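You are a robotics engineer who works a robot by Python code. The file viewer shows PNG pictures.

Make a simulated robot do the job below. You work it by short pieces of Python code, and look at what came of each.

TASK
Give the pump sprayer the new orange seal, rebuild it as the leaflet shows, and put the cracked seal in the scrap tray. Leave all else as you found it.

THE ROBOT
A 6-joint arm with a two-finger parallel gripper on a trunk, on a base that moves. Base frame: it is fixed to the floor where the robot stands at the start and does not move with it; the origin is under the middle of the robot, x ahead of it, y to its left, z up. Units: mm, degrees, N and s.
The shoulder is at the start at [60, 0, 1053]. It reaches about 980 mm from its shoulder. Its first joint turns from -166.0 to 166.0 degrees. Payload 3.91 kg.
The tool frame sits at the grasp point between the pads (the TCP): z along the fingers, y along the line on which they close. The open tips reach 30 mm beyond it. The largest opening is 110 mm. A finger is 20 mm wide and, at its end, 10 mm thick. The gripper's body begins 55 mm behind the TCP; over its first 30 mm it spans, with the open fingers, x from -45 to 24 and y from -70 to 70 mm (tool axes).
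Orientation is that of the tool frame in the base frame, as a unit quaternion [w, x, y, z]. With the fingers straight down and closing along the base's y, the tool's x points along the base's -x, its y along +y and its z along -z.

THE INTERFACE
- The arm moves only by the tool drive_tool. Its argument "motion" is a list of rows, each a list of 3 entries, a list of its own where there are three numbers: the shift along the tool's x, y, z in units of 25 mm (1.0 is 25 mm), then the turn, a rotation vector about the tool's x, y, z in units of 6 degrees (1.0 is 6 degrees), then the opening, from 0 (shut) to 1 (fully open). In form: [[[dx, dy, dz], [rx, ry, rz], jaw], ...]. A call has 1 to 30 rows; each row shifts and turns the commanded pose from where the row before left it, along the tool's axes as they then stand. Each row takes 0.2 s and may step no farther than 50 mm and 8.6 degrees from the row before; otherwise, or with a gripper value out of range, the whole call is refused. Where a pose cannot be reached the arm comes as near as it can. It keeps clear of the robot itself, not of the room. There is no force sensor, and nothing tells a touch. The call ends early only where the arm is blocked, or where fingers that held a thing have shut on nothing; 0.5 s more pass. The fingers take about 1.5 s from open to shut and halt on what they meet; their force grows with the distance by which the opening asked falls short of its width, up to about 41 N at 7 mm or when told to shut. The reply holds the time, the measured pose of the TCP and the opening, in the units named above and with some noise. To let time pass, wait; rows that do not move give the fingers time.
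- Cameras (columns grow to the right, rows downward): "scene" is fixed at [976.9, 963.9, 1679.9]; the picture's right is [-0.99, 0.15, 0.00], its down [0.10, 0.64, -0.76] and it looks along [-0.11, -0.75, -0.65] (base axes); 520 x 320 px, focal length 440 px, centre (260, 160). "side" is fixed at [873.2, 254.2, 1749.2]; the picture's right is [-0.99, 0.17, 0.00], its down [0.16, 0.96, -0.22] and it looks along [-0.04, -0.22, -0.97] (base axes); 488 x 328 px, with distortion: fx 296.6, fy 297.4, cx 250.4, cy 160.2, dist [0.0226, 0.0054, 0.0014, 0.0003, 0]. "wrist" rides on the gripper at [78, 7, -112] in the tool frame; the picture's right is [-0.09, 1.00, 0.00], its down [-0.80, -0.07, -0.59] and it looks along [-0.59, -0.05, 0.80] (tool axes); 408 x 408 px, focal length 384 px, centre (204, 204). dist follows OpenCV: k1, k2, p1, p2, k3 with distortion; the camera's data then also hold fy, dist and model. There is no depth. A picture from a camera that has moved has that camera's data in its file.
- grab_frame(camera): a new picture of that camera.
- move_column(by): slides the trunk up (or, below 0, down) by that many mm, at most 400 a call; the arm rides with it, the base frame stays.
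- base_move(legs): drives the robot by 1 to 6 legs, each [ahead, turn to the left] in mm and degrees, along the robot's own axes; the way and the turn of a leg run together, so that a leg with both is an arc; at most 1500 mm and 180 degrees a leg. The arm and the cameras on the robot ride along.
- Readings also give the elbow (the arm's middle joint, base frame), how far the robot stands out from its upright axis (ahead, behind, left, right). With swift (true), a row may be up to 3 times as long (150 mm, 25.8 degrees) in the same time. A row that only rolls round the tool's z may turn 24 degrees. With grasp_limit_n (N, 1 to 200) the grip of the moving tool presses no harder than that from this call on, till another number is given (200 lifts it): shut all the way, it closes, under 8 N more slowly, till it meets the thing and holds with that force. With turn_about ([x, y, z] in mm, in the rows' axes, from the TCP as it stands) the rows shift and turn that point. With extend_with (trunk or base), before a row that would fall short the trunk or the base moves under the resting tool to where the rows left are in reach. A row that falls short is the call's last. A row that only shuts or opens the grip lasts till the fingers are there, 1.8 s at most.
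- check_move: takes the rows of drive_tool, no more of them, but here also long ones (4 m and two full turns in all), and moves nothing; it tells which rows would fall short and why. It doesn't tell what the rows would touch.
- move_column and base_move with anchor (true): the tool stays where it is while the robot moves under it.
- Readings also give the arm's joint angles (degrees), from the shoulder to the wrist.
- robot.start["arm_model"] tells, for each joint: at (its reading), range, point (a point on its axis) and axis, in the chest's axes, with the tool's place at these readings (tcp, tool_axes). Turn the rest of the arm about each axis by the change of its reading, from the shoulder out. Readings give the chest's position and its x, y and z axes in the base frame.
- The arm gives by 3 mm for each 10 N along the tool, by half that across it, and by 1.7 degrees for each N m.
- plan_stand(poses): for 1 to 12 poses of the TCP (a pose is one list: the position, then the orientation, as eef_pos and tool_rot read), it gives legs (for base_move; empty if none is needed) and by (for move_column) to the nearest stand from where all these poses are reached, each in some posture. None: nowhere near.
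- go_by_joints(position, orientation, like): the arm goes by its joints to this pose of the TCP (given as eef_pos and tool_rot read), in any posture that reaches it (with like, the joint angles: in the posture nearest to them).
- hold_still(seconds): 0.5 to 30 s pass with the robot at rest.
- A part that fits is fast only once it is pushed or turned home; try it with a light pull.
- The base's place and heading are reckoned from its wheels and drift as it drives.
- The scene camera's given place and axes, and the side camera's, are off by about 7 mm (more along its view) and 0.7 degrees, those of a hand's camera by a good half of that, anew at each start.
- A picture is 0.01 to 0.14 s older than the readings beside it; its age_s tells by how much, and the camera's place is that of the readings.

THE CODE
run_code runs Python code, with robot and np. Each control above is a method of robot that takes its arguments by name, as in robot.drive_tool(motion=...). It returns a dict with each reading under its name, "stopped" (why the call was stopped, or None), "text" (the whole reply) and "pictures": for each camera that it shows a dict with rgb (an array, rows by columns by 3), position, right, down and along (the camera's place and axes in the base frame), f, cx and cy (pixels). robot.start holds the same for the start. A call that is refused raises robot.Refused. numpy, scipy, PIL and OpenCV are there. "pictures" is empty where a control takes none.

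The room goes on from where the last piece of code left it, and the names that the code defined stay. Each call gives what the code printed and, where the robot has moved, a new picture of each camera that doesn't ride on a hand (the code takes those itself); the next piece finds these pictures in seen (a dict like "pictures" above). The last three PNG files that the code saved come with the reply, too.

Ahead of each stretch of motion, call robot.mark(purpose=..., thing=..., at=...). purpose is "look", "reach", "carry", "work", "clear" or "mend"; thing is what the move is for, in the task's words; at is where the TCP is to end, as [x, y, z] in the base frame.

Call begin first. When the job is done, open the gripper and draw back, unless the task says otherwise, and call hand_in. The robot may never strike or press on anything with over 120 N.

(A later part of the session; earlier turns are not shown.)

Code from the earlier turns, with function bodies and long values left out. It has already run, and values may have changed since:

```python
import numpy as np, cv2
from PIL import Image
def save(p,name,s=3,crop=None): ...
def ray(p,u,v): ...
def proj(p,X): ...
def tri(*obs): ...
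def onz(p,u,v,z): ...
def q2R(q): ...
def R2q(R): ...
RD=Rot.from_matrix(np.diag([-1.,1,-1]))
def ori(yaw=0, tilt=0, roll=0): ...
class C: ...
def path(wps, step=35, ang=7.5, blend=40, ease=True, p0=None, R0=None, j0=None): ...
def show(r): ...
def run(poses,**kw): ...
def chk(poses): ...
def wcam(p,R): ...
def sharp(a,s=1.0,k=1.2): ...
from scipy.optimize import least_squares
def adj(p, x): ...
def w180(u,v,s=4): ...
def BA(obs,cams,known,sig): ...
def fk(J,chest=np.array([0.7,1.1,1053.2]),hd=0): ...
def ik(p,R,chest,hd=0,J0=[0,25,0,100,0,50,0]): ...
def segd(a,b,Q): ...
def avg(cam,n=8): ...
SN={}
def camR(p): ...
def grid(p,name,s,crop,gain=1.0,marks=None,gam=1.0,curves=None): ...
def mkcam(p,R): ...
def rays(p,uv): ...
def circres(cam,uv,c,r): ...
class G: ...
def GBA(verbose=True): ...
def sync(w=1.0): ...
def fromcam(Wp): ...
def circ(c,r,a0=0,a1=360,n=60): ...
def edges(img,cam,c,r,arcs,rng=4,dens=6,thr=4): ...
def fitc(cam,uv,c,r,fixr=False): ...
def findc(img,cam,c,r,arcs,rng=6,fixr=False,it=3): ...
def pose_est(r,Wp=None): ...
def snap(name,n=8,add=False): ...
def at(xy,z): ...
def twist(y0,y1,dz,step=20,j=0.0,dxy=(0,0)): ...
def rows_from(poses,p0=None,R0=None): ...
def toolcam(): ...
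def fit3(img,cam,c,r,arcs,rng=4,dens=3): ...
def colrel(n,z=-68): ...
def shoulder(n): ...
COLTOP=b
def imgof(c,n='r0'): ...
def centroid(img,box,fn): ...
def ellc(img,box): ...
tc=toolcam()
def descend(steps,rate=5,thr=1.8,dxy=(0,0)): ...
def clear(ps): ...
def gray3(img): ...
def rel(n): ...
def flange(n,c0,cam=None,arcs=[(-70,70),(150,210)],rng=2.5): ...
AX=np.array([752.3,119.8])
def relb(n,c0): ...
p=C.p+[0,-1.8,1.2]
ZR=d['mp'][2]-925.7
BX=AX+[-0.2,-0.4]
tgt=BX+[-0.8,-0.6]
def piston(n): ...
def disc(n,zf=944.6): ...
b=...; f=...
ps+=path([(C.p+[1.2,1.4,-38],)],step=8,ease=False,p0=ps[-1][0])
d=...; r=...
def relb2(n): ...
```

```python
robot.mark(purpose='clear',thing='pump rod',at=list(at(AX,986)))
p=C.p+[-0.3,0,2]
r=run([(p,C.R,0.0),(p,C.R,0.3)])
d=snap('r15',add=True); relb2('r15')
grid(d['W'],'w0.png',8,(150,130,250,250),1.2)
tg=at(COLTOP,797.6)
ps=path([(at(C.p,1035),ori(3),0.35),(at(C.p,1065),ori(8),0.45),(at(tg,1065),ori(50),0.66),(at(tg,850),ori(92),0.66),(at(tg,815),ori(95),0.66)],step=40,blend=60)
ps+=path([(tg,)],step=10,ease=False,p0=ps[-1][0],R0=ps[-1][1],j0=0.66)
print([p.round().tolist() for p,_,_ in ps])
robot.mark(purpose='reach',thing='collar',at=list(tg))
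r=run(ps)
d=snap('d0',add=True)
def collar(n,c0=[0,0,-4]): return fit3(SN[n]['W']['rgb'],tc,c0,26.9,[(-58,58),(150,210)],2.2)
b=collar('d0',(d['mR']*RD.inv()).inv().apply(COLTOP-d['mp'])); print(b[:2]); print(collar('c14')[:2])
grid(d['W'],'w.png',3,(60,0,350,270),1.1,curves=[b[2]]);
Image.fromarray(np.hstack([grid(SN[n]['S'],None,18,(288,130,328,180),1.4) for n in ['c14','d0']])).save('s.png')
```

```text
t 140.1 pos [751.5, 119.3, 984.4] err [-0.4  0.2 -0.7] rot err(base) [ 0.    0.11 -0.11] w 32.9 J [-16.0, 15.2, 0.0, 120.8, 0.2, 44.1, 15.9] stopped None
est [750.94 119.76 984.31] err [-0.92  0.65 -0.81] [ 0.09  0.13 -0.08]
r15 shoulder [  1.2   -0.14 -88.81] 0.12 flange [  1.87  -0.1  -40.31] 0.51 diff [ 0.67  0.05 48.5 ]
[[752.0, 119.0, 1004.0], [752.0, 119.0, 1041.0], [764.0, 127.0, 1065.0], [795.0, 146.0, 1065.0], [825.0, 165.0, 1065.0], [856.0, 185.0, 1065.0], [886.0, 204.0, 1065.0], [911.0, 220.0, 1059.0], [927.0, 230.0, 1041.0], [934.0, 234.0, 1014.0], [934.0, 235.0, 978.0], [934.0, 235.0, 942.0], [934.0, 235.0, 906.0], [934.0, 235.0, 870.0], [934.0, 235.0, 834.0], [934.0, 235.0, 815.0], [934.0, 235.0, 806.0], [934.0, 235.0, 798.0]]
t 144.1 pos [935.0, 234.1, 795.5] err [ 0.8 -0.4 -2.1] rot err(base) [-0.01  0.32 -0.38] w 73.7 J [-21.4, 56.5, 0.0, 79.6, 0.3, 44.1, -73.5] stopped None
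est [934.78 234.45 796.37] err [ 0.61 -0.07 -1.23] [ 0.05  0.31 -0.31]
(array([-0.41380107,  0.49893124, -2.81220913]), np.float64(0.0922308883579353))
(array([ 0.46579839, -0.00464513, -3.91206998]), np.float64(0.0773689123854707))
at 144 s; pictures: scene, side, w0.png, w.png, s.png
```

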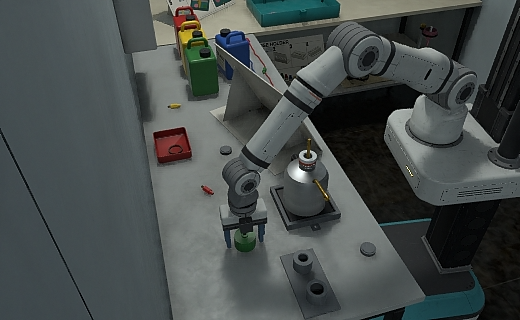

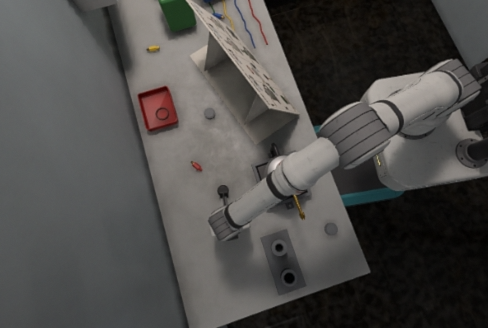

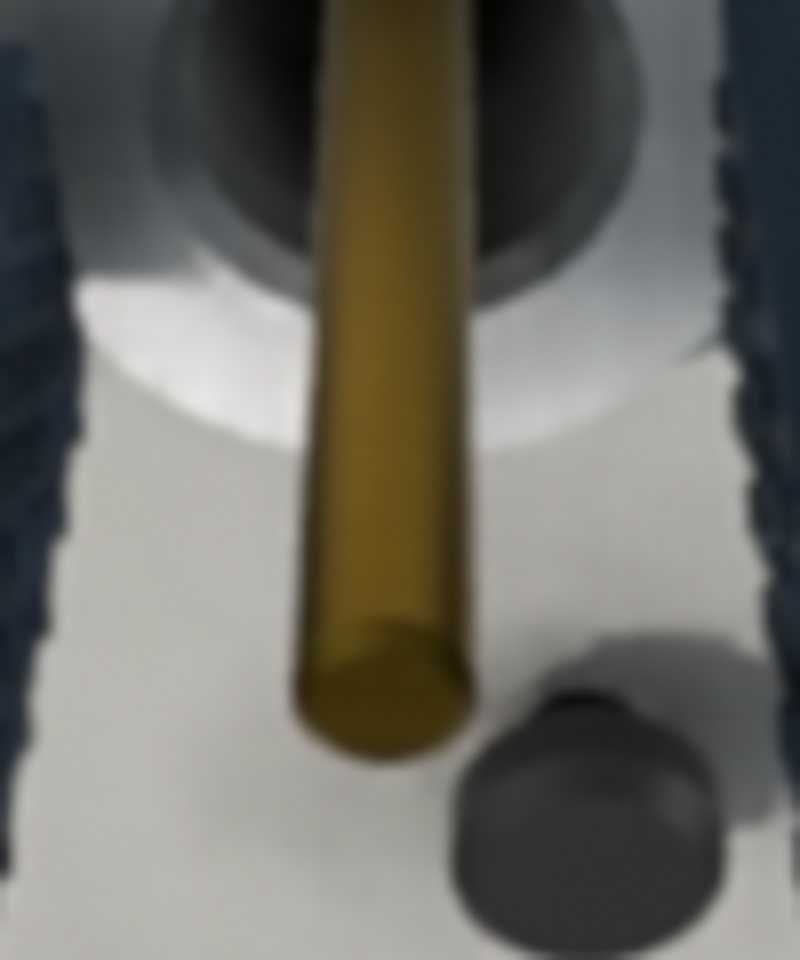

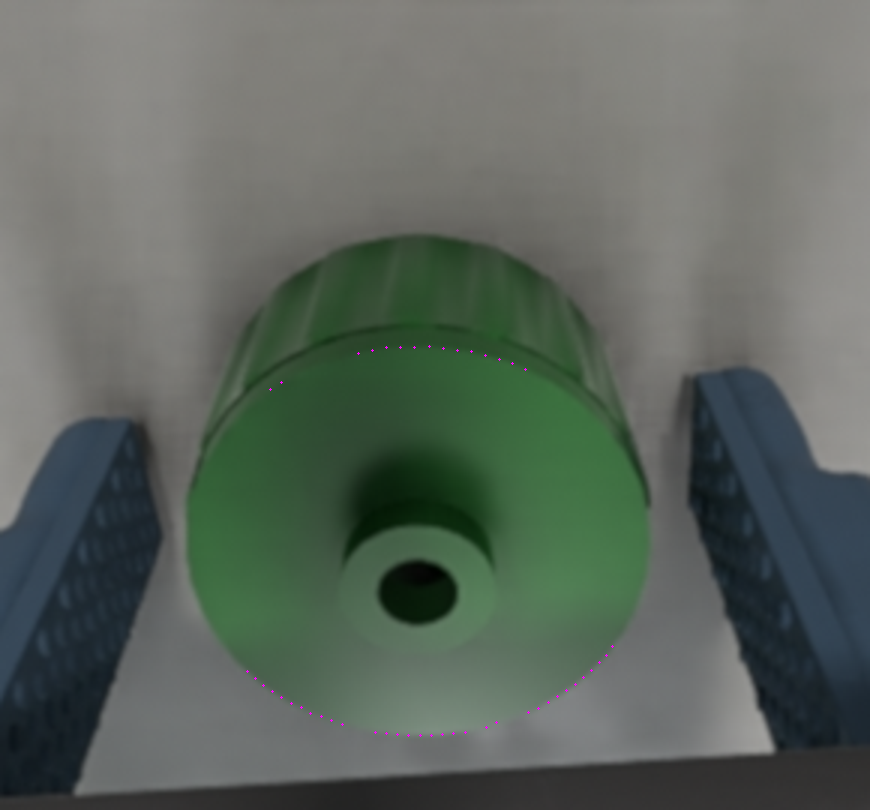

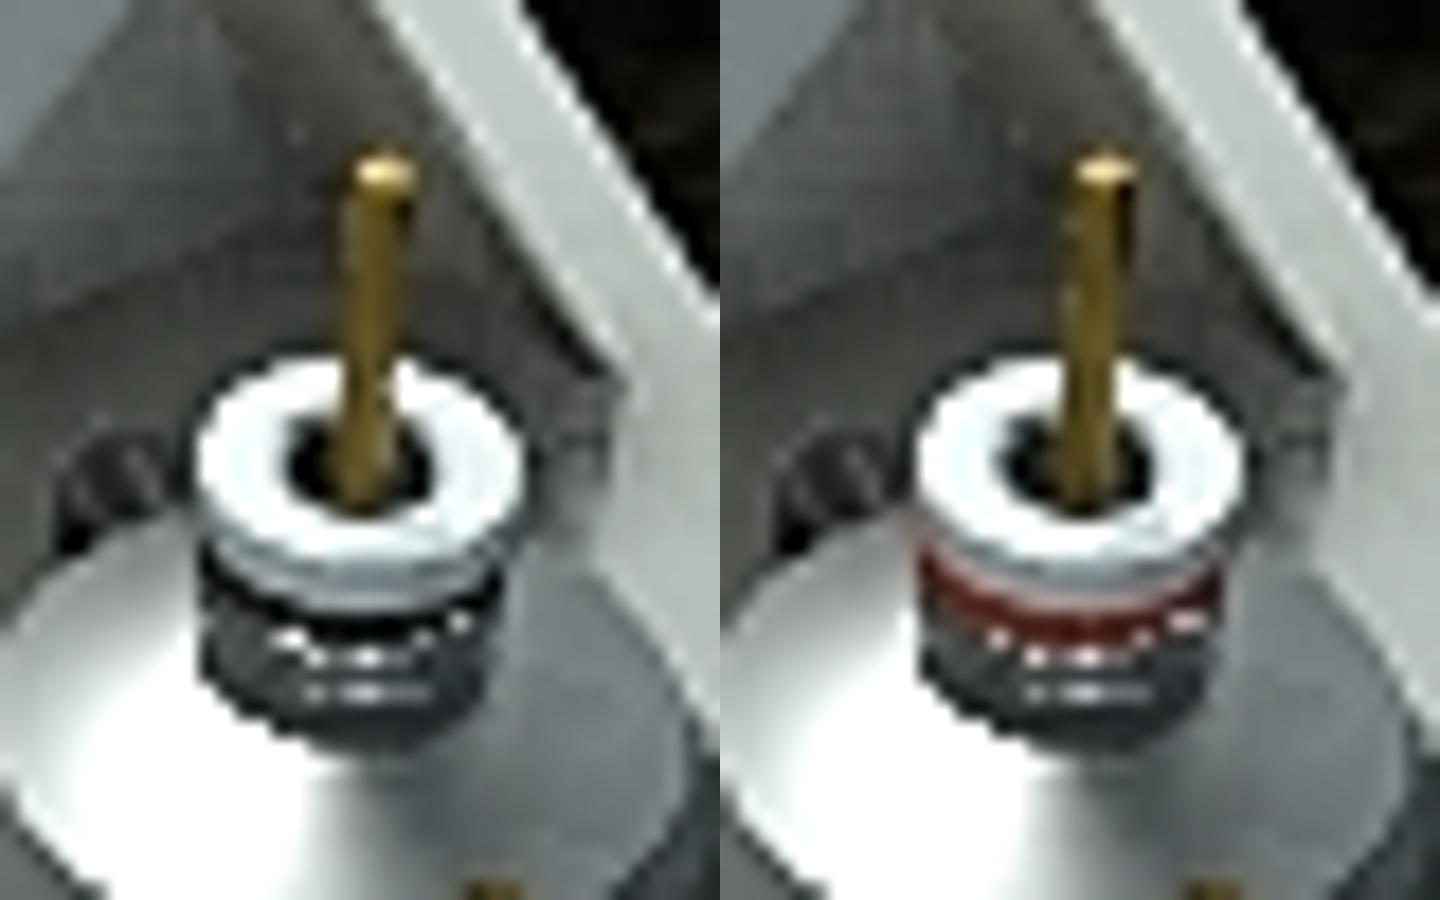

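```python
rt=onz(SN['r15']['cam'],150+386/8,130+699/8,996); print('rod top',rt,'shoulder',SN['r15']['mp']+(SN['r15']['mR']*RD.inv()).apply([1.2,-.14,-88.8]))
r=run([(C.p,C.R,0.0)])
d=snap('d1'); CIH=collar('d1',[-.4,0,-2.8])[0]; print(CIH)
assert 53<r['width']<56
tgt=AX+[-0.6,0]
ps=path([(at(C.p,830),ori(97)),(at(C.p,1066),ori(140)),(at(tgt,1066),ori(182)),(at(tgt,1040),ori(184))],step=38,blend=70)
ps+=path([(at(tgt,1011),)],step=10,ease=False,p0=ps[-1][0],R0=ps[-1][1])
print([p.round().tolist() for p,_,_ in ps]); chk(ps)
robot.mark(purpose='carry',thing='collar',at=list(at(AX,958)))
r=run(ps)
d=snap('d2',add=True)
def colalign(n):
    dd=SN[n]; img=gray3(dd['W']['rgb']); Q=dd['mR']*RD.inv()
    c0=Q.inv().apply(at(AX,895.5)-dd['mp'])
    s=findc(img,tc,c0,51.3,[(85,135),(225,275)],3,fixr=True)
    c=collar(n,CIH)
    sb=dd['mp']+Q.apply(s[0]); cb=dd['mp']+Q.apply(c[0])
    print('shoulder',s[0].round(2),round(s[2],2),'->',sb.round(2),' collar',c[0].round(2),round(c[1],2),'->',cb.round(2)); return sb,cb
sb,cb=colalign('d2')
f=findc(gray3(d['W']['rgb']),d['cam'],at(AX,944.6),22.7,[(184+140,184+220)],2,fixr=True); print('flange',f[:3])
grid(d['W'],'w.png',3,(60,0,350,270),1.1,curves=[f[3]]);
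grid(d['S'],'s.png',12,(280,110,340,190),1.4);
```

```text
rod top [752.3 119.9 996. ] shoulder [751.94313894 119.76613327 895.50866226]
t 145.5 pos [935.6, 234.2, 796.3] err [ 1.4 -0.3 -1.3] rot err(base) [ 0.07  0.25 -0.38] w 54.9 J [-21.4, 56.4, 0.0, 79.8, 0.2, 43.9, -73.5] stopped None
est [934.48 234.19 796.54] err [ 0.31 -0.33 -1.06] [ 0.07  0.2  -0.29]
[-0.40771937 -0.01432259 -3.43970443]
[[934.0, 235.0, 816.0], [934.0, 235.0, 851.0], [934.0, 235.0, 887.0], [934.0, 235.0, 923.0], [934.0, 235.0, 959.0], [934.0, 235.0, 995.0], [930.0, 232.0, 1028.0], [917.0, 224.0, 1051.0], [897.0, 211.0, 1063.0], [868.0, 193.0, 1066.0], [838.0, 174.0, 1066.0], [808.0, 155.0, 1066.0], [777.0, 136.0, 1066.0], [752.0, 120.0, 1058.0], [752.0, 120.0, 1040.0], [752.0, 120.0, 1030.0], [752.0, 120.0, 1021.0], [752.0, 120.0, 1011.0]]
18 every row is in reach
t 149.6 pos [750.7, 121.3, 1009.2] err [-1.   1.5 -1.8] rot err(base) [ 0.23  0.01 -0.22] w 54.9 J [-16.2, 12.7, 0.0, 119.3, 0.3, 47.8, -167.8] stopped None
est [ 750.83  120.61 1009.67] err [-0.87  0.81 -1.33] [ 0.26 -0.12 -0.21]
shoulder [  -1.45    2.3  -114.16] 0.11 -> [752.67 118.94 895.5 ]  collar [-0.68  0.02 -2.94] 0.09 -> [ 751.51  120.65 1006.73]
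flange (array([752.43297548, 119.84068256, 944.6       ]), np.float64(22.7), np.float64(0.7743871864237434))
at 150 s; pictures: scene, side, w.png, s.png
```

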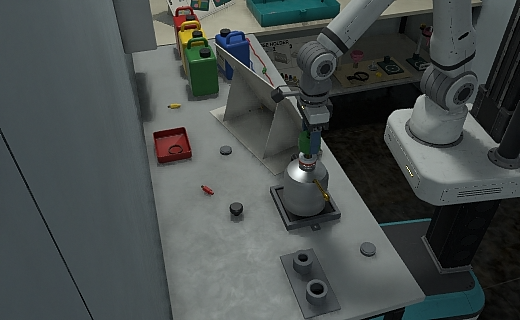

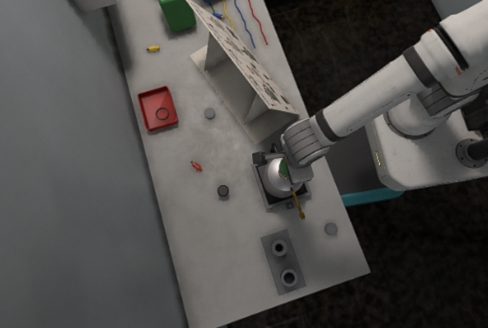

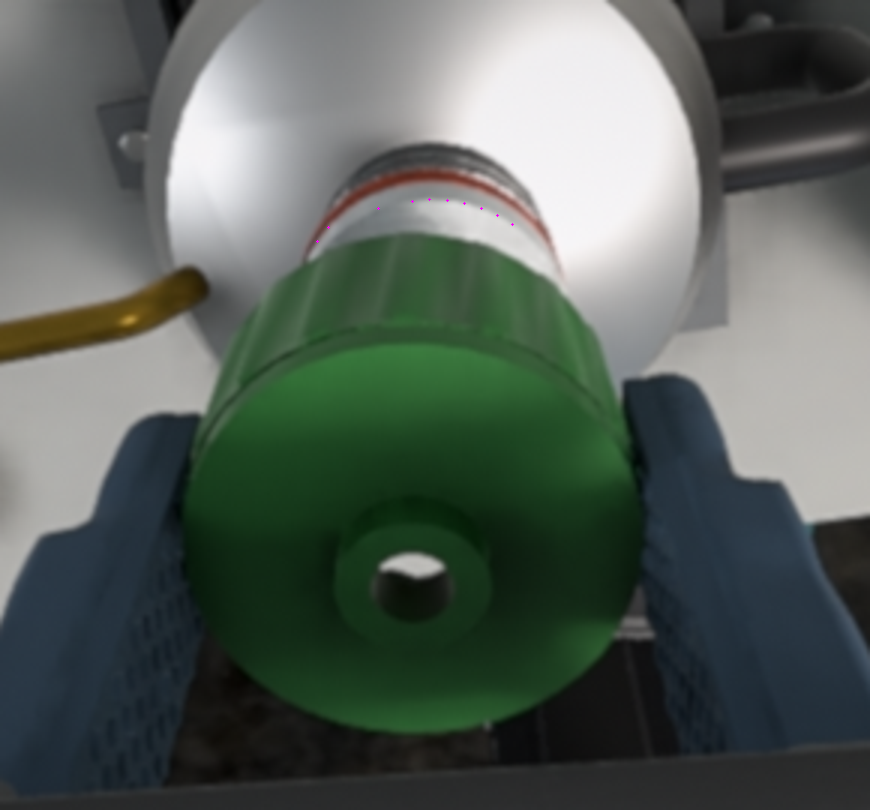

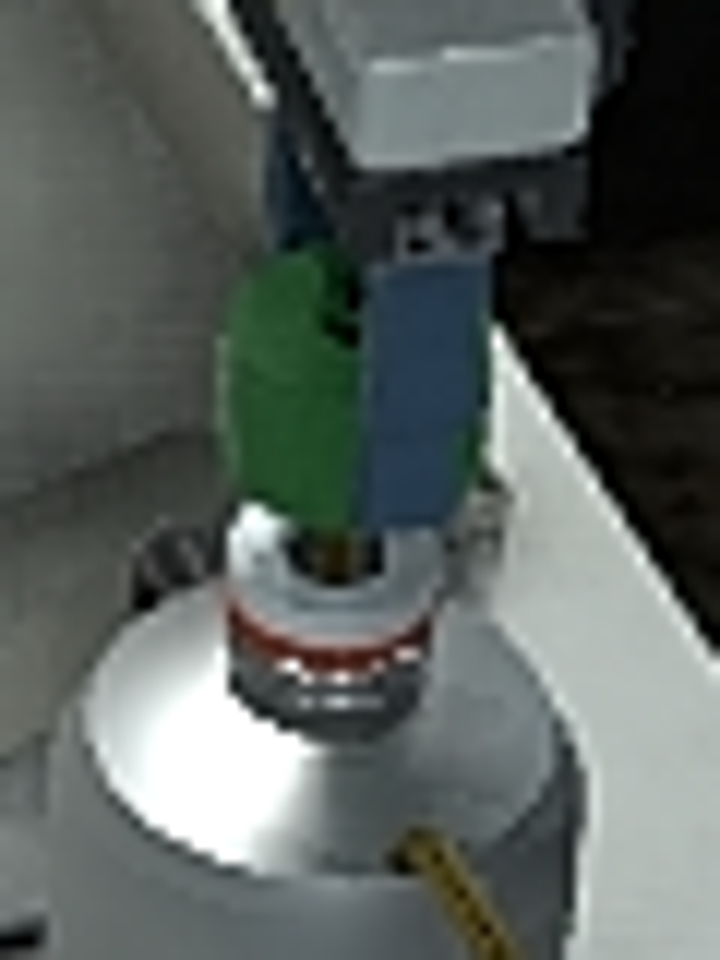

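```python
ps=[(C.p+[1.1,-1.4,-1],C.R,0.0),(C.p+[1.1,-1.4,-3],C.R,0.0)]
ps+=path([(C.p+[1.1,-1.4,-13],)],step=2.5,ease=False,p0=ps[-1][0])
r=run(ps); d=snap('d3'); sb,cb=colalign('d3')
grid(d['W'],'w.png',4,(90,0,320,260),1.3);
```

```text
t 151.0 pos [753.6, 118.4, 994.3] err [ 0.8  0.  -3.7] rot err(base) [ 0.23  0.12 -0.33] w 54.9 J [-15.8, 14.3, 0.0, 119.9, 0.3, 45.7, -168.2] stopped None
est [753.53 117.92 995.18] err [ 0.73 -0.48 -2.82] [ 0.23 -0.02 -0.27]
shoulder [  0.97  -0.16 -99.68] 0.38 -> [752.6  118.42 895.49]  collar [-0.7   0.01 -2.92] 0.1 -> [754.23 117.97 992.26]
at 151 s; pictures: scene, side, w.png
```

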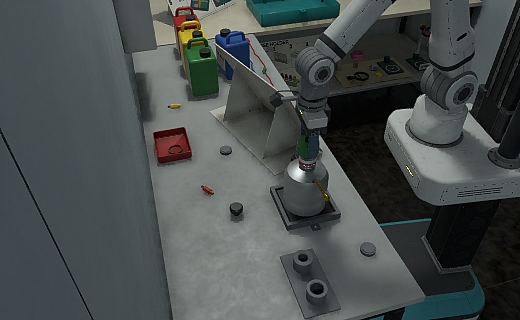

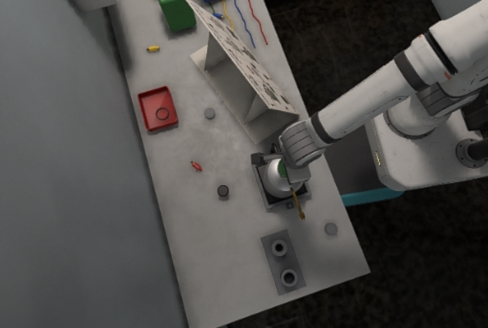

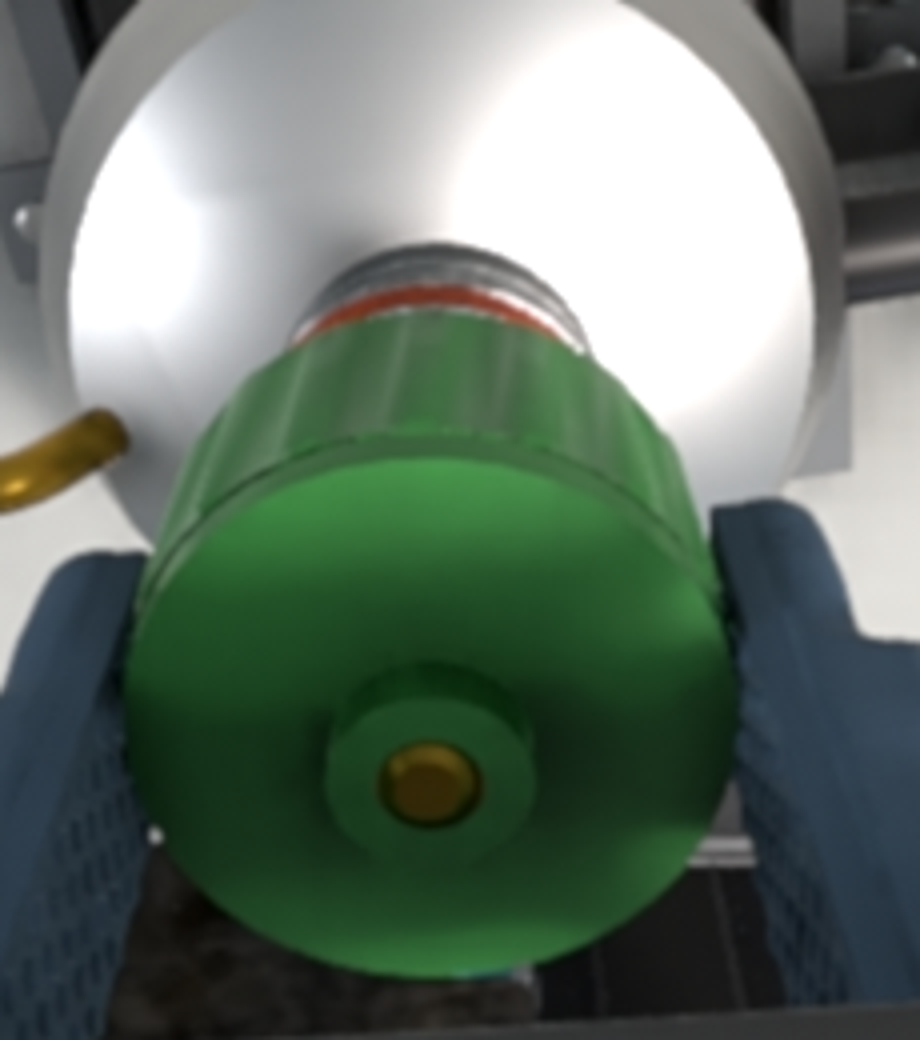

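```python
ps=[(C.p+[-1.2,0.6,-3],C.R,0.0)]
ps+=path([(C.p+[-1.2,0.6,-28],)],step=4.5,ease=False,p0=ps[-1][0])
r=run(ps); d=snap('d4'); sb,cb=colalign('d4')
def depth(n):
    dd=SN[n]; img=dd['W']['rgb']; Q=dd['mR']*RD.inv()
    c0=Q.inv().apply(at(AX,895.0)-dd['mp'])
    a=fit3(img,tc,c0,51.3,[(100,150),(210,260)],3)
    b=collar(n,CIH)
    print(n,'shoulder',a[0].round(2),round(a[1],2),'collar',b[0].round(2),round(b[1],2),'diff',(b[0]-a[0]).round(2),'shoulder z',(dd['mp'][2]+a[0][2]).round(1))
if d['mp'][2]-C.p[2]<1:
    dz=958.0-d['mp'][2]-1.0
    r=run(path([(C.p+np.r_[0.6*(sb-cb)[:2],dz],)],step=2.8,ease=False)); d=snap('d5'); depth('d5')
grid(d['W'],'w.png',3,(60,0,350,270),1.2);
```

```text
t 152.8 pos [752.3, 119.3, 971.0] err [0.7 0.3 1. ] rot err(base) [ 0.34  0.01 -0.33] w 54.9 J [-15.9, 16.7, 0.0, 121.5, 0.4, 41.7, -168.2] stopped None
est [751.9  118.34 970.2 ] err [ 0.3  -0.66  0.2 ] [ 0.29 -0.04 -0.24]
shoulder [  0.41   0.34 -74.71] 0.14 -> [751.57 118.35 895.49]  collar [-0.65 -0.03 -3.01] 0.11 -> [752.55 118.43 967.19]
t 154.0 pos [751.0, 119.9, 960.9] err [-0.   0.9  4.1] rot err(base) [ 0.   -0.11 -0.22] w 54.9 J [-16.1, 17.7, 0.0, 122.0, 0.0, 40.3, -167.7] stopped None
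est [751.01 118.63 960.35] err [ 0.   -0.33  3.55] [ 0.   -0.12 -0.21]
d5 shoulder [-4.100e-01 -3.000e-02 -6.542e+01] 0.1 collar [-0.85 -0.02 -2.82] 0.11 diff [-4.40e-01  1.00e-02  6.26e+01] shoulder z 894.9
at 154 s; pictures: scene, side, w.png
```

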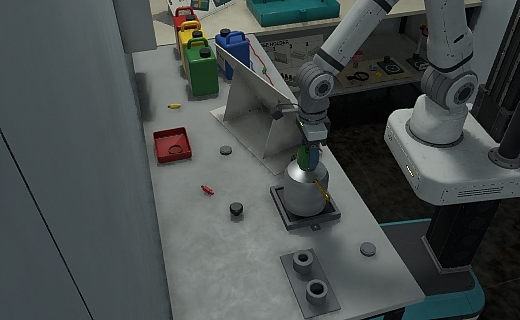

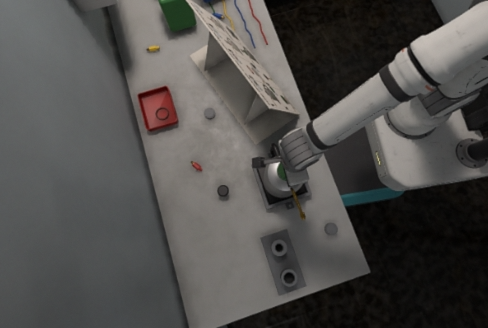

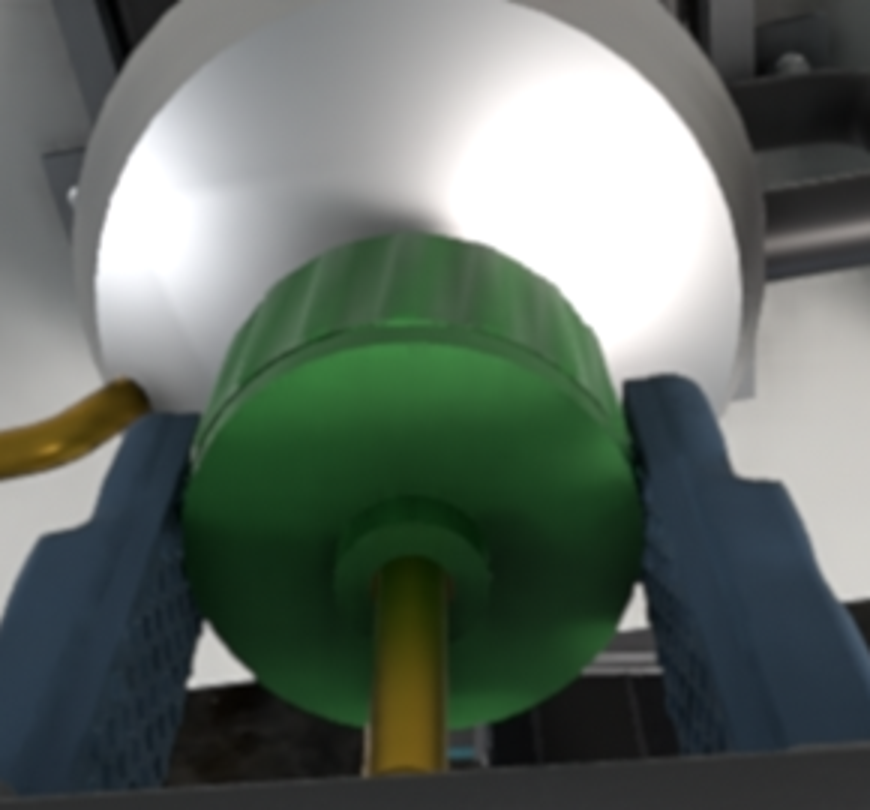

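```python
robot.mark(purpose='work',thing='collar',at=list(at(AX,954)))
r=run(twist(184,-150,-2.0,step=15,dxy=(0.5,0.3)))
d=snap('d6'); depth('d6')
Image.fromarray(np.hstack([grid(SN[n]['W'],None,2,(0,0,408,300)) for n in ['c1','d6']])).save('w.png')
Image.fromarray(np.hstack([grid(d['S'],None,7,(260,100,360,240),1.4),grid(128+3*(d['S']['rgb']-SN['c1']['S']['rgb']),None,7,(260,100,360,240))])).save('s.png')
```

```text
t 159.0 pos [751.5, 120.3, 958.4] err [-0.   1.   3.6] rot err(base) [-0.11 -0.03  0.27] w 54.9 J [-16.1, 18.1, 0.0, 122.1, -0.1, 39.8, 165.8] stopped None
est [751.49 118.9  957.16] err [-0.02 -0.36  2.36] [-0.06 -0.05  0.35]
d6 shoulder [ -0.39  -0.1  -62.33] 0.14 collar [-0.48 -0.19 -3.33] 0.21 diff [-0.09 -0.09 59.  ] shoulder z 894.8
at 159 s; pictures: scene, side, w.png, s.png
```

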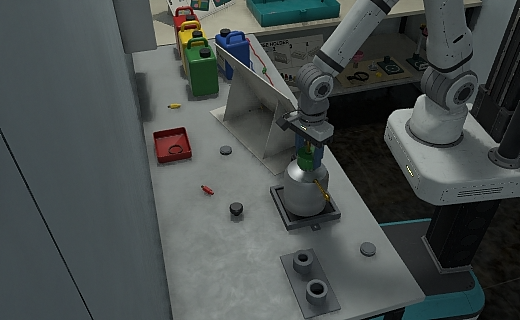

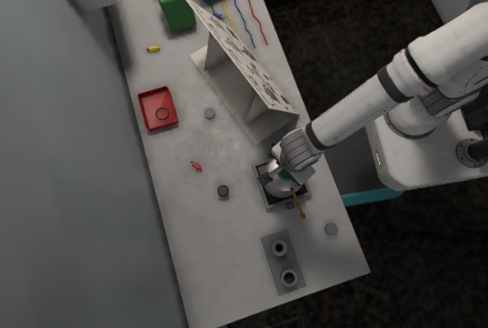

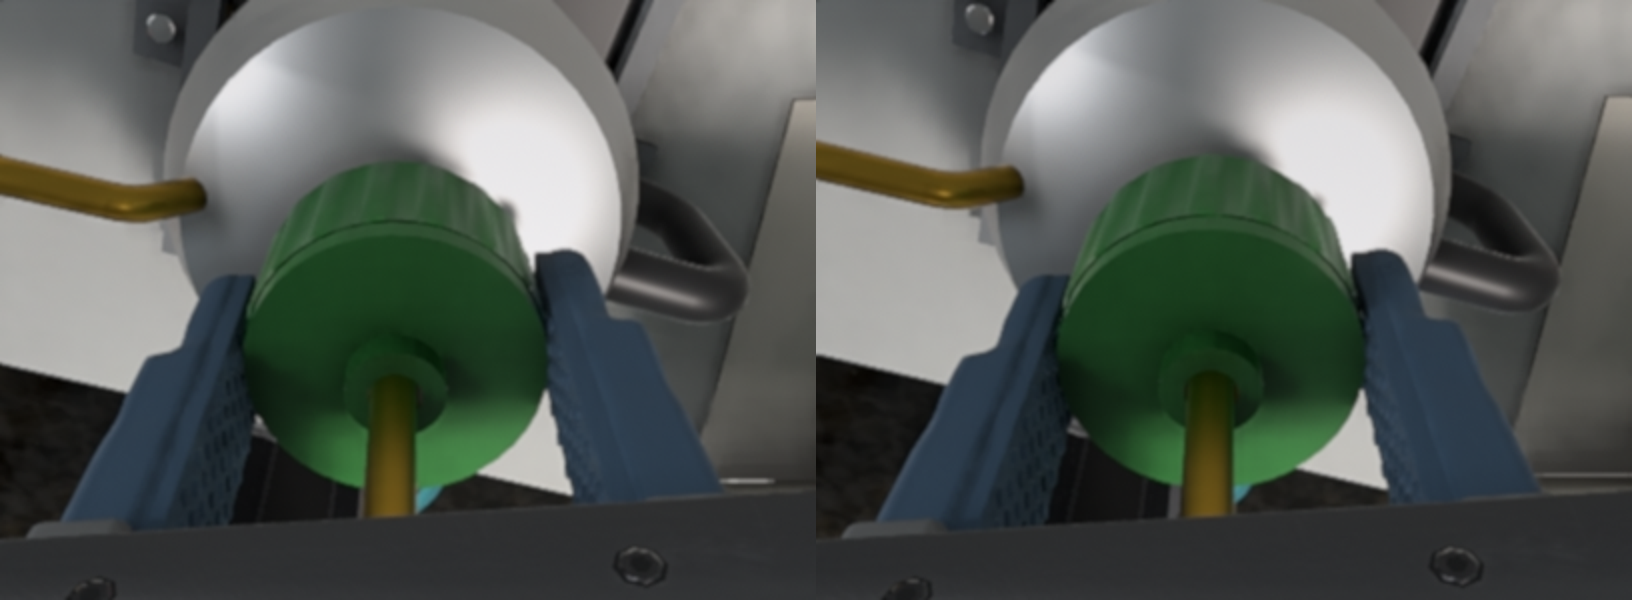

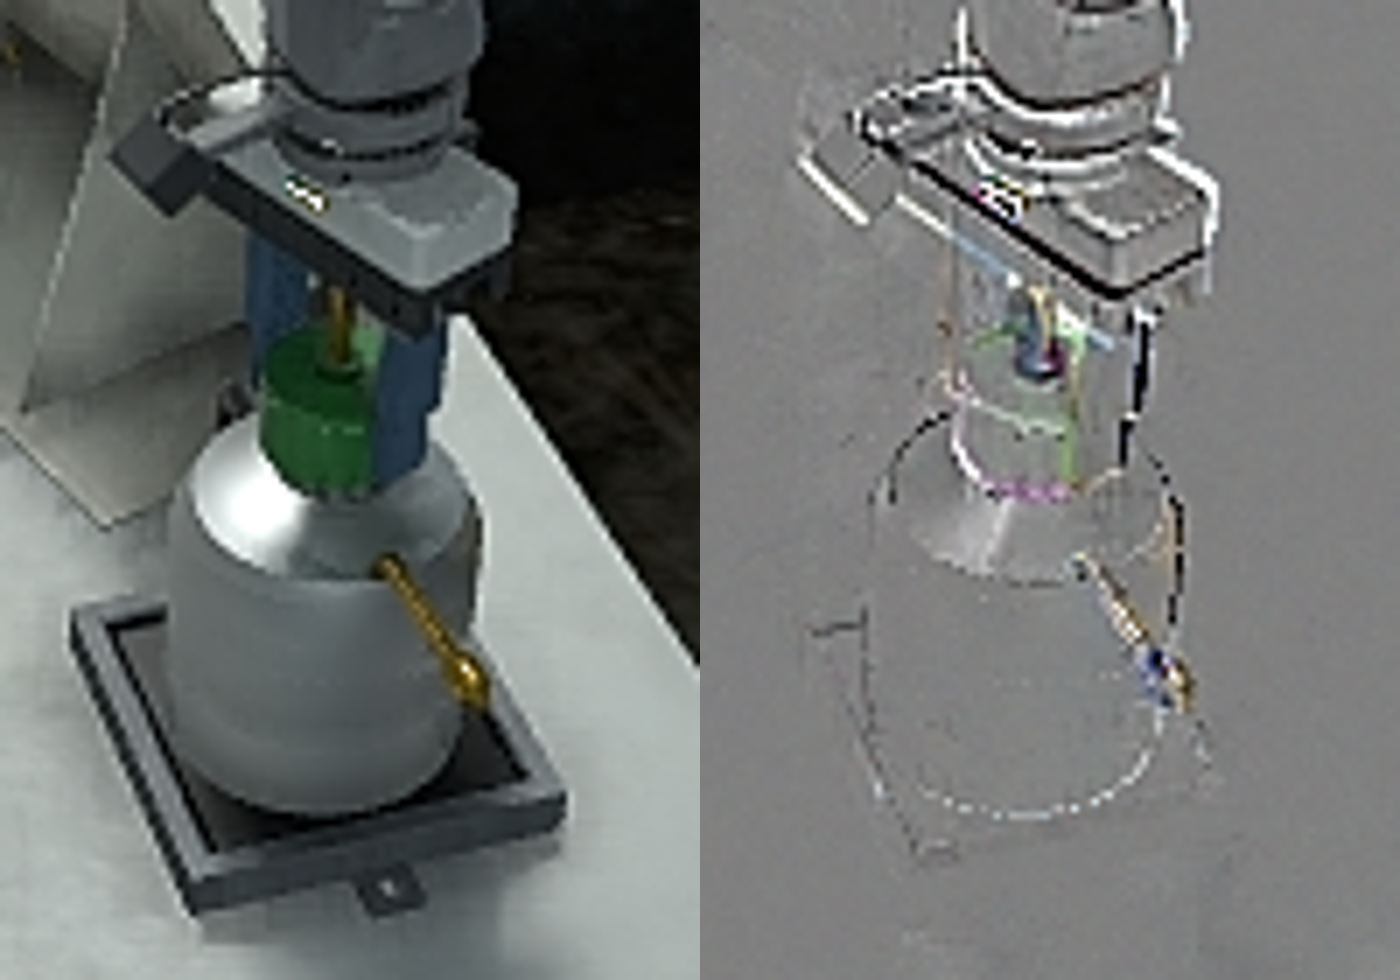

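```python
p=C.p+[0.2,0,2.2]
ps=[(p,C.R,0.0),(p,C.R,0.64)]
p0=C.p; C.p=p; ps+=twist(-150,185,0,step=23,j=0.64); C.p=p0
r=run(ps)
d=snap('d7'); depth('d7'); sb,cb=colalign('d7')
off=(cb-d['mp'])[:2]; print(off)
p=C.p+np.r_[0.7*off,0]
ps=[(p,C.R,0.58),(p,C.R,0.0)]
r=run(ps); d=snap('d8'); depth('d8')
r=run(twist(185,-55,-2.8,step=15))
d=snap('d9'); depth('d9')
Image.fromarray(np.hstack([grid(SN[n]['W'],None,2,(0,0,408,300)) for n in ['d8','d9']])).save('w.png')
```

```text
t 163.3 pos [752.2, 119.8, 956.4] err [ 0.5  0.5 -0.6] rot err(base) [-0.    0.11 -0.07] w 71.0 J [-16.2, 18.2, 0.0, 122.0, 0.0, 39.8, -168.8] stopped None
est [751.88 119.37 955.66] err [ 0.17  0.12 -1.34] [-0.    0.07 -0.03]
d7 shoulder [  0.34   0.78 -60.42] 0.07 collar [-3.91  1.3   2.57] 0.33 diff [-4.25  0.52 62.99] shoulder z 895.2
shoulder [  0.37   0.74 -60.16] 0.65 -> [751.5  118.61 895.5 ]  collar [-3.91  1.3   2.57] 0.33 -> [755.89 118.42 958.22]
[ 4.01335124 -0.9559863 ]
t 164.4 pos [754.1, 119.0, 955.9] err [-0.4  0.4 -1.1] rot err(base) [-0.23  0.1   0.04] w 54.5 J [-16.0, 18.5, 0.0, 121.6, 0.0, 40.0, -169.1] stopped None
est [754.42 118.74 955.52] err [-0.1   0.15 -1.48] [-0.12  0.09  0.07]
d8 shoulder [  2.24  -0.09 -60.1 ] 0.08 collar [ 0.32  0.23 -3.23] 0.11 diff [-1.92  0.32 56.87] shoulder z 895.4
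t 168.0 pos [752.6, 120.3, 953.6] err [-1.9  1.7 -0.6] rot err(base) [ 0.21  0.15 -0.18] w 54.5 J [-16.0, 18.7, 0.0, 121.9, 0.4, 39.5, 70.8] stopped None
est [753.18 120.71 953.15] err [-1.35  2.13 -1.05] [ 0.26  0.12 -0.13]
d9 shoulder [  2.39  -0.15 -58.54] 0.07 collar [ 0.8   0.05 -4.48] 0.33 diff [-1.59  0.19 54.06] shoulder z 894.6
at 168 s; pictures: scene, side, w.png
```

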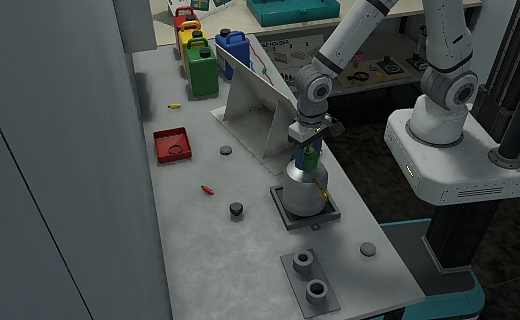

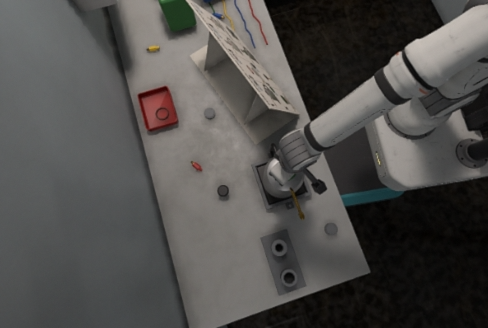

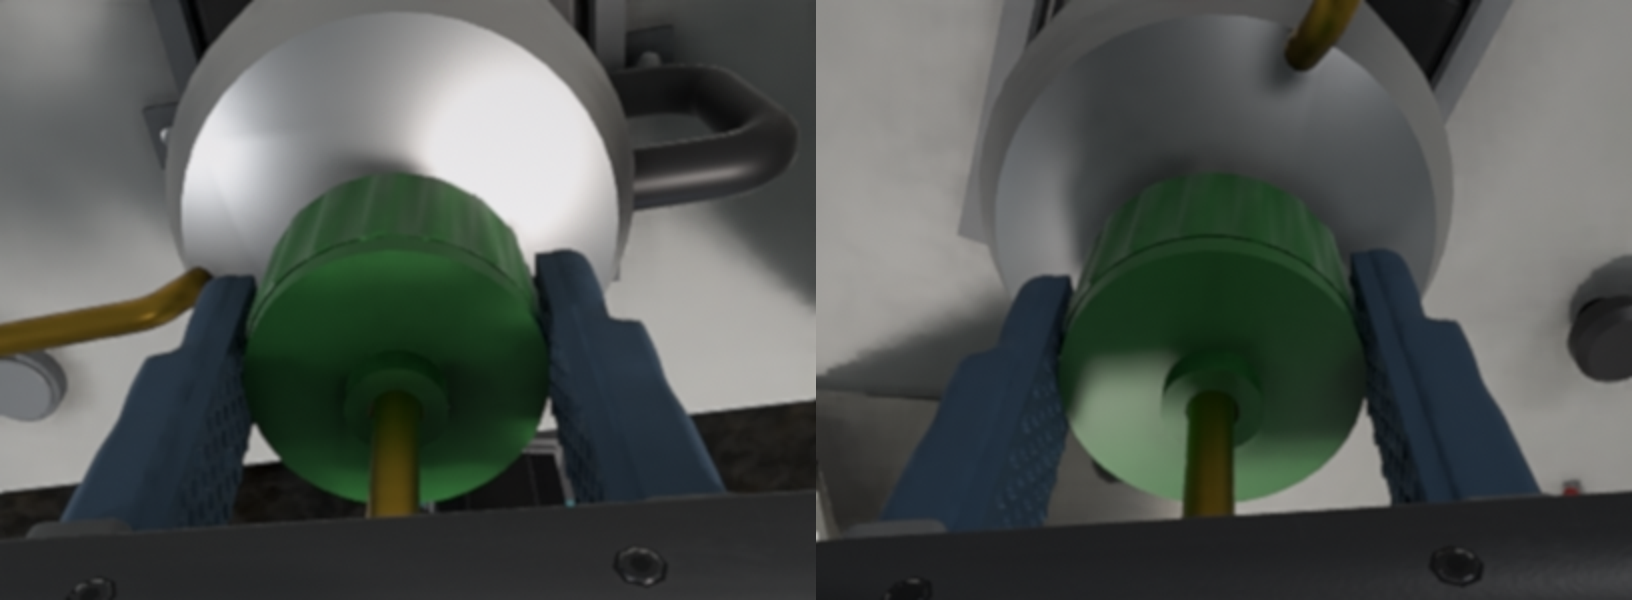

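```python
def collar_best(n,xs=(-1,1,2.5),zs=(-5,-3.2,-1.5)):
    best=None
    for x in xs:
        for z in zs:
            try:
                b=fit3(SN[n]['W']['rgb'],tc,[x,0,z],26.9,[(15,60),(-60,-15),(150,210)],1.6)
                if best is None or b[1]/np.sqrt(len(b[2]))<best[1]/np.sqrt(len(best[2])): best=b
            except Exception: pass
    return best
def depth(n):
    dd=SN[n]; img=dd['W']['rgb']; Q=dd['mR']*RD.inv()
    b=collar_best(n)
    a=fit3(img,tc,[b[0][0],b[0][1],895-dd['mp'][2]],51.3,[(100,150),(210,260)],3)
    # coaxial estimate: use the collar's xy, solve the shoulder's z only
    s=least_squares(lambda x:circres(tc,a[2],np.r_[b[0][0],x[1],x[0]],51.3),[a[0][2],a[0][1]],loss='cauchy',f_scale=.25)
    print(n,'shoulder',a[0].round(2),round(a[1],2),'collar',b[0].round(2),round(b[1],2),'diff',(b[0]-a[0]).round(2),'coax',round(b[0][2]-s.x[0],2),'axis',(dd['mp']+Q.apply(a[0])).round(1))
for n in ['c0','c1','c2','c3','c7','c9','c11','d5','d6','d8','d9']: depth(n)
```

```text
c0 shoulder [  0.98   0.09 -58.09] 0.15 collar [ 0.46  0.06 -2.62] 0.07 diff [-5.200e-01 -3.000e-02  5.546e+01] coax 56.52 axis [751.8 118.6 894.7]
c1 shoulder [ 1.090e+00  2.000e-02 -5.894e+01] 0.1 collar [ 0.76 -0.17 -3.97] 0.16 diff [-0.32 -0.19 54.96] coax 55.64 axis [752.1 117.9 894.2]
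c2 shoulder [ 1.190e+00  1.000e-02 -6.036e+01] 0.08 collar [ 0.74 -0.21 -4.03] 0.09 diff [-0.45 -0.22 56.33] coax 57.07 axis [753.  118.4 894. ]
c3 shoulder [  2.22  -1.38 -66.91] 0.07 collar [ 8.23 -0.7  -8.47] 0.01 diff [ 6.01  0.68 58.44] coax 79.83 axis [750.4 119.8 890.5]
c7 shoulder [-5.100e-01 -2.000e-02 -6.642e+01] 0.13 collar [ 1.37  0.1  -2.87] 0.0 diff [ 1.88  0.12 63.55] coax 72.15 axis [751.  119.5 894.6]
Traceback (most recent call last):
  File "code34", line 6, in fit3
    s=least_squares(lambda x:circres(cam,uv,x,r),c,loss='cauchy',f_scale=.25); c=s.x
  File "code34", line 6, in <lambda>
    s=least_squares(lambda x:circres(cam,uv,x,r),c,loss='cauchy',f_scale=.25); c=s.x
                             ~~~~~~~^^^^^^^^^^^^
  File "code15", line 33, in circres
    D=rays(cam,uv); t=(c[2]-cam['position'][2])/D[:,2]; X=cam['position']+D*t[:,None]
  File "code15", line 30, in rays
    else: xy=(uv-[p['cx'],p['cy']])/[fx,fy]
              ~~^~~~~~~~~~~~~~~~~~
ValueError: operands could not be broadcast together with shapes (1,0) (2,)
at 168 s; pictures: none, as the robot has not moved
```

```python
def shz(n,x0):
    dd=SN[n]; a=fit3(dd['W']['rgb'],tc,[x0,0,895-dd['mp'][2]],51.3,[(100,150),(210,260)],3)
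    s=least_squares(lambda x:circres(tc,a[2],np.r_[x0,x[1],x[0]],51.3),[a[0][2],a[0][1]],loss='cauchy',f_scale=.25); return round(float(s.x[0]),2)
print([(n,shz(n,1.1)) for n in ['c1','c2','c3','c4']],[(n,shz(n,-.5)) for n in ['c7','c8','c9']],[(n,shz(n,-.4)) for n in ['d5','d6']],[(n,shz(n,2.3)) for n in ['d8','d9']])
def ecc(y): return 2.3*np.array([np.cos(np.radians(y)),np.sin(np.radians(y)),0])
def twist2(y0,y1,dz,dxy=(0,0),step=8):
    n=int(np.ceil(abs(y1-y0)/step)); c0=C.p+ecc(y0); out=[]
    for i in range(n):
        y=y0+(y1-y0)*(i+1)/n; out.append((c0+np.array([dxy[0],dxy[1],dz])*(i+1)/n-ecc(y),ori(y),0.0))
    return out
print('commanded axis',C.p+ecc(-55))
cur=(C.p+ecc(-55))[:2]; dxy=np.array([752.3,119.0])-cur
r=run(twist2(-55,-95,-0.4,dxy)); YAW=-95
d=snap('d10'); print(shz('d10',2.3))
Image.fromarray(np.hstack([grid(SN[n]['W'],None,2,(0,0,408,300)) for n in ['d9','d10']])).save('w.png')
```

```text
[('c1', -58.94), ('c2', -60.47), ('c3', -62.02), ('c4', -62.0)] [('c7', -66.41), ('c8', -66.77), ('c9', -66.65)] [('d5', -65.42), ('d6', -62.33)] [('d8', -60.13), ('d9', -58.64)]
commanded axis [755.84273286 116.70140497 954.19807332]
t 169.4 pos [754.0, 122.6, 952.6] err [ 1.5  1.3 -1.2] rot err(base) [-0.17 -0.15  0.06] w 54.5 J [-16.4, 18.8, 0.0, 121.9, -0.2, 39.3, 111.5] stopped None
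est [753.68 122.1  951.98] err [ 1.18  0.81 -1.82] [-0.1  -0.08  0.04]
-58.06
at 169 s; pictures: scene, side, w.png
```

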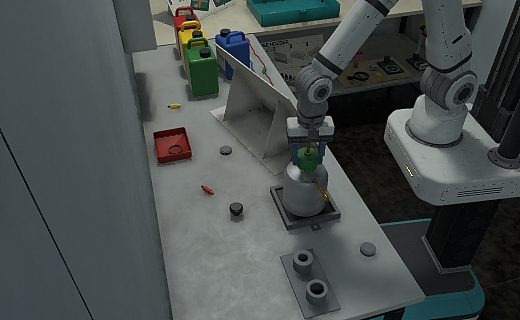

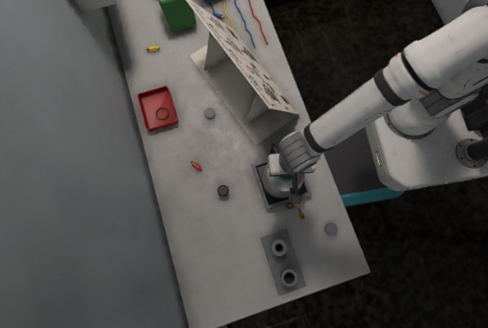

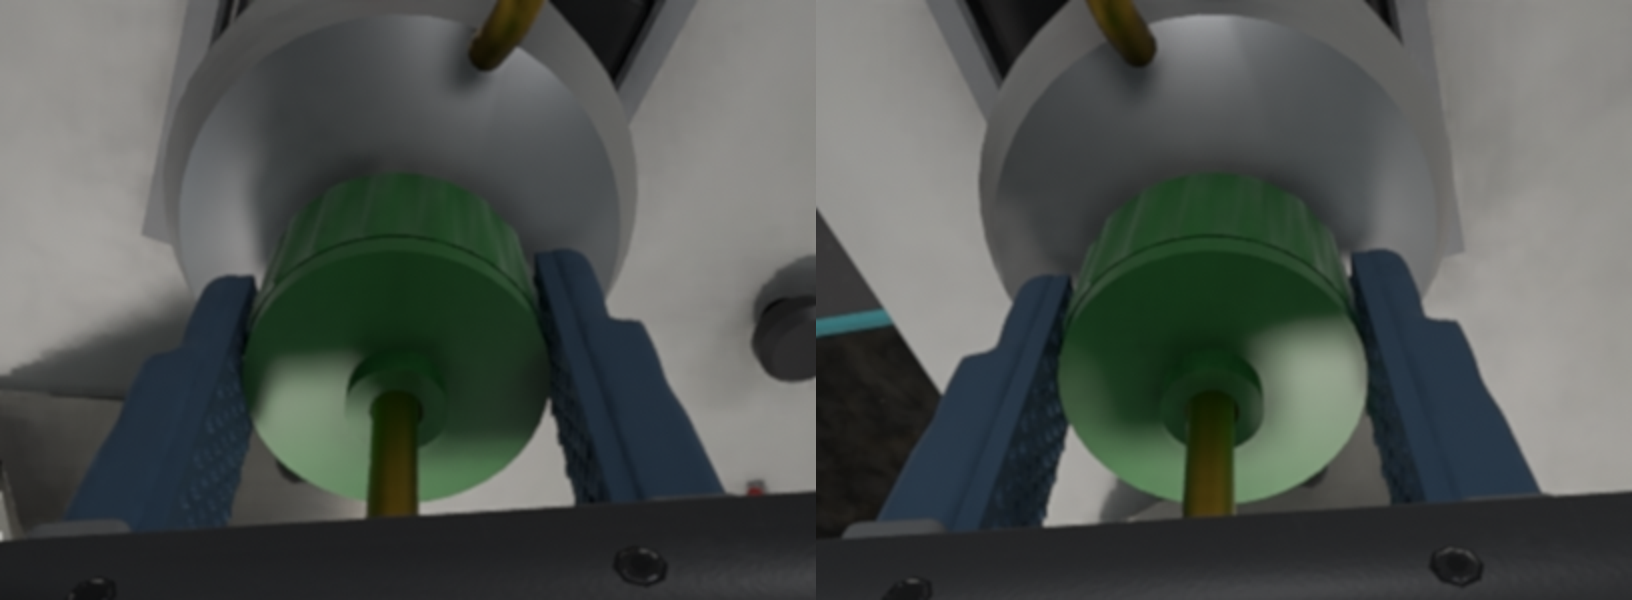

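```python
r=run(twist2(-95,-153,-0.4,(-0.3,0),step=10)); YAW=-153
d=snap('d11'); print(shz('d11',2.3))
Image.fromarray(np.hstack([grid(SN[n]['W'],None,2,(0,0,408,300)) for n in ['c1','d11']])).save('w.png')
Image.fromarray(np.hstack([grid(d['S'],None,7,(260,100,360,240),1.4),grid(128+3*(d['S']['rgb']-SN['c1']['S']['rgb']),None,7,(260,100,360,240))])).save('s.png')
```

```text
t 171.0 pos [756.0, 120.2, 952.2] err [ 2.   0.2 -1.2] rot err(base) [-0.08 -0.14 -0.4 ] w 54.5 J [-16.1, 19.0, 0.0, 121.7, -0.1, 39.4, 169.5] stopped None
est [755.24 119.76 952.04] err [ 1.19 -0.29 -1.36] [-0.08 -0.04 -0.33]
-56.87
at 171 s; pictures: scene, side, w.png, s.png
```

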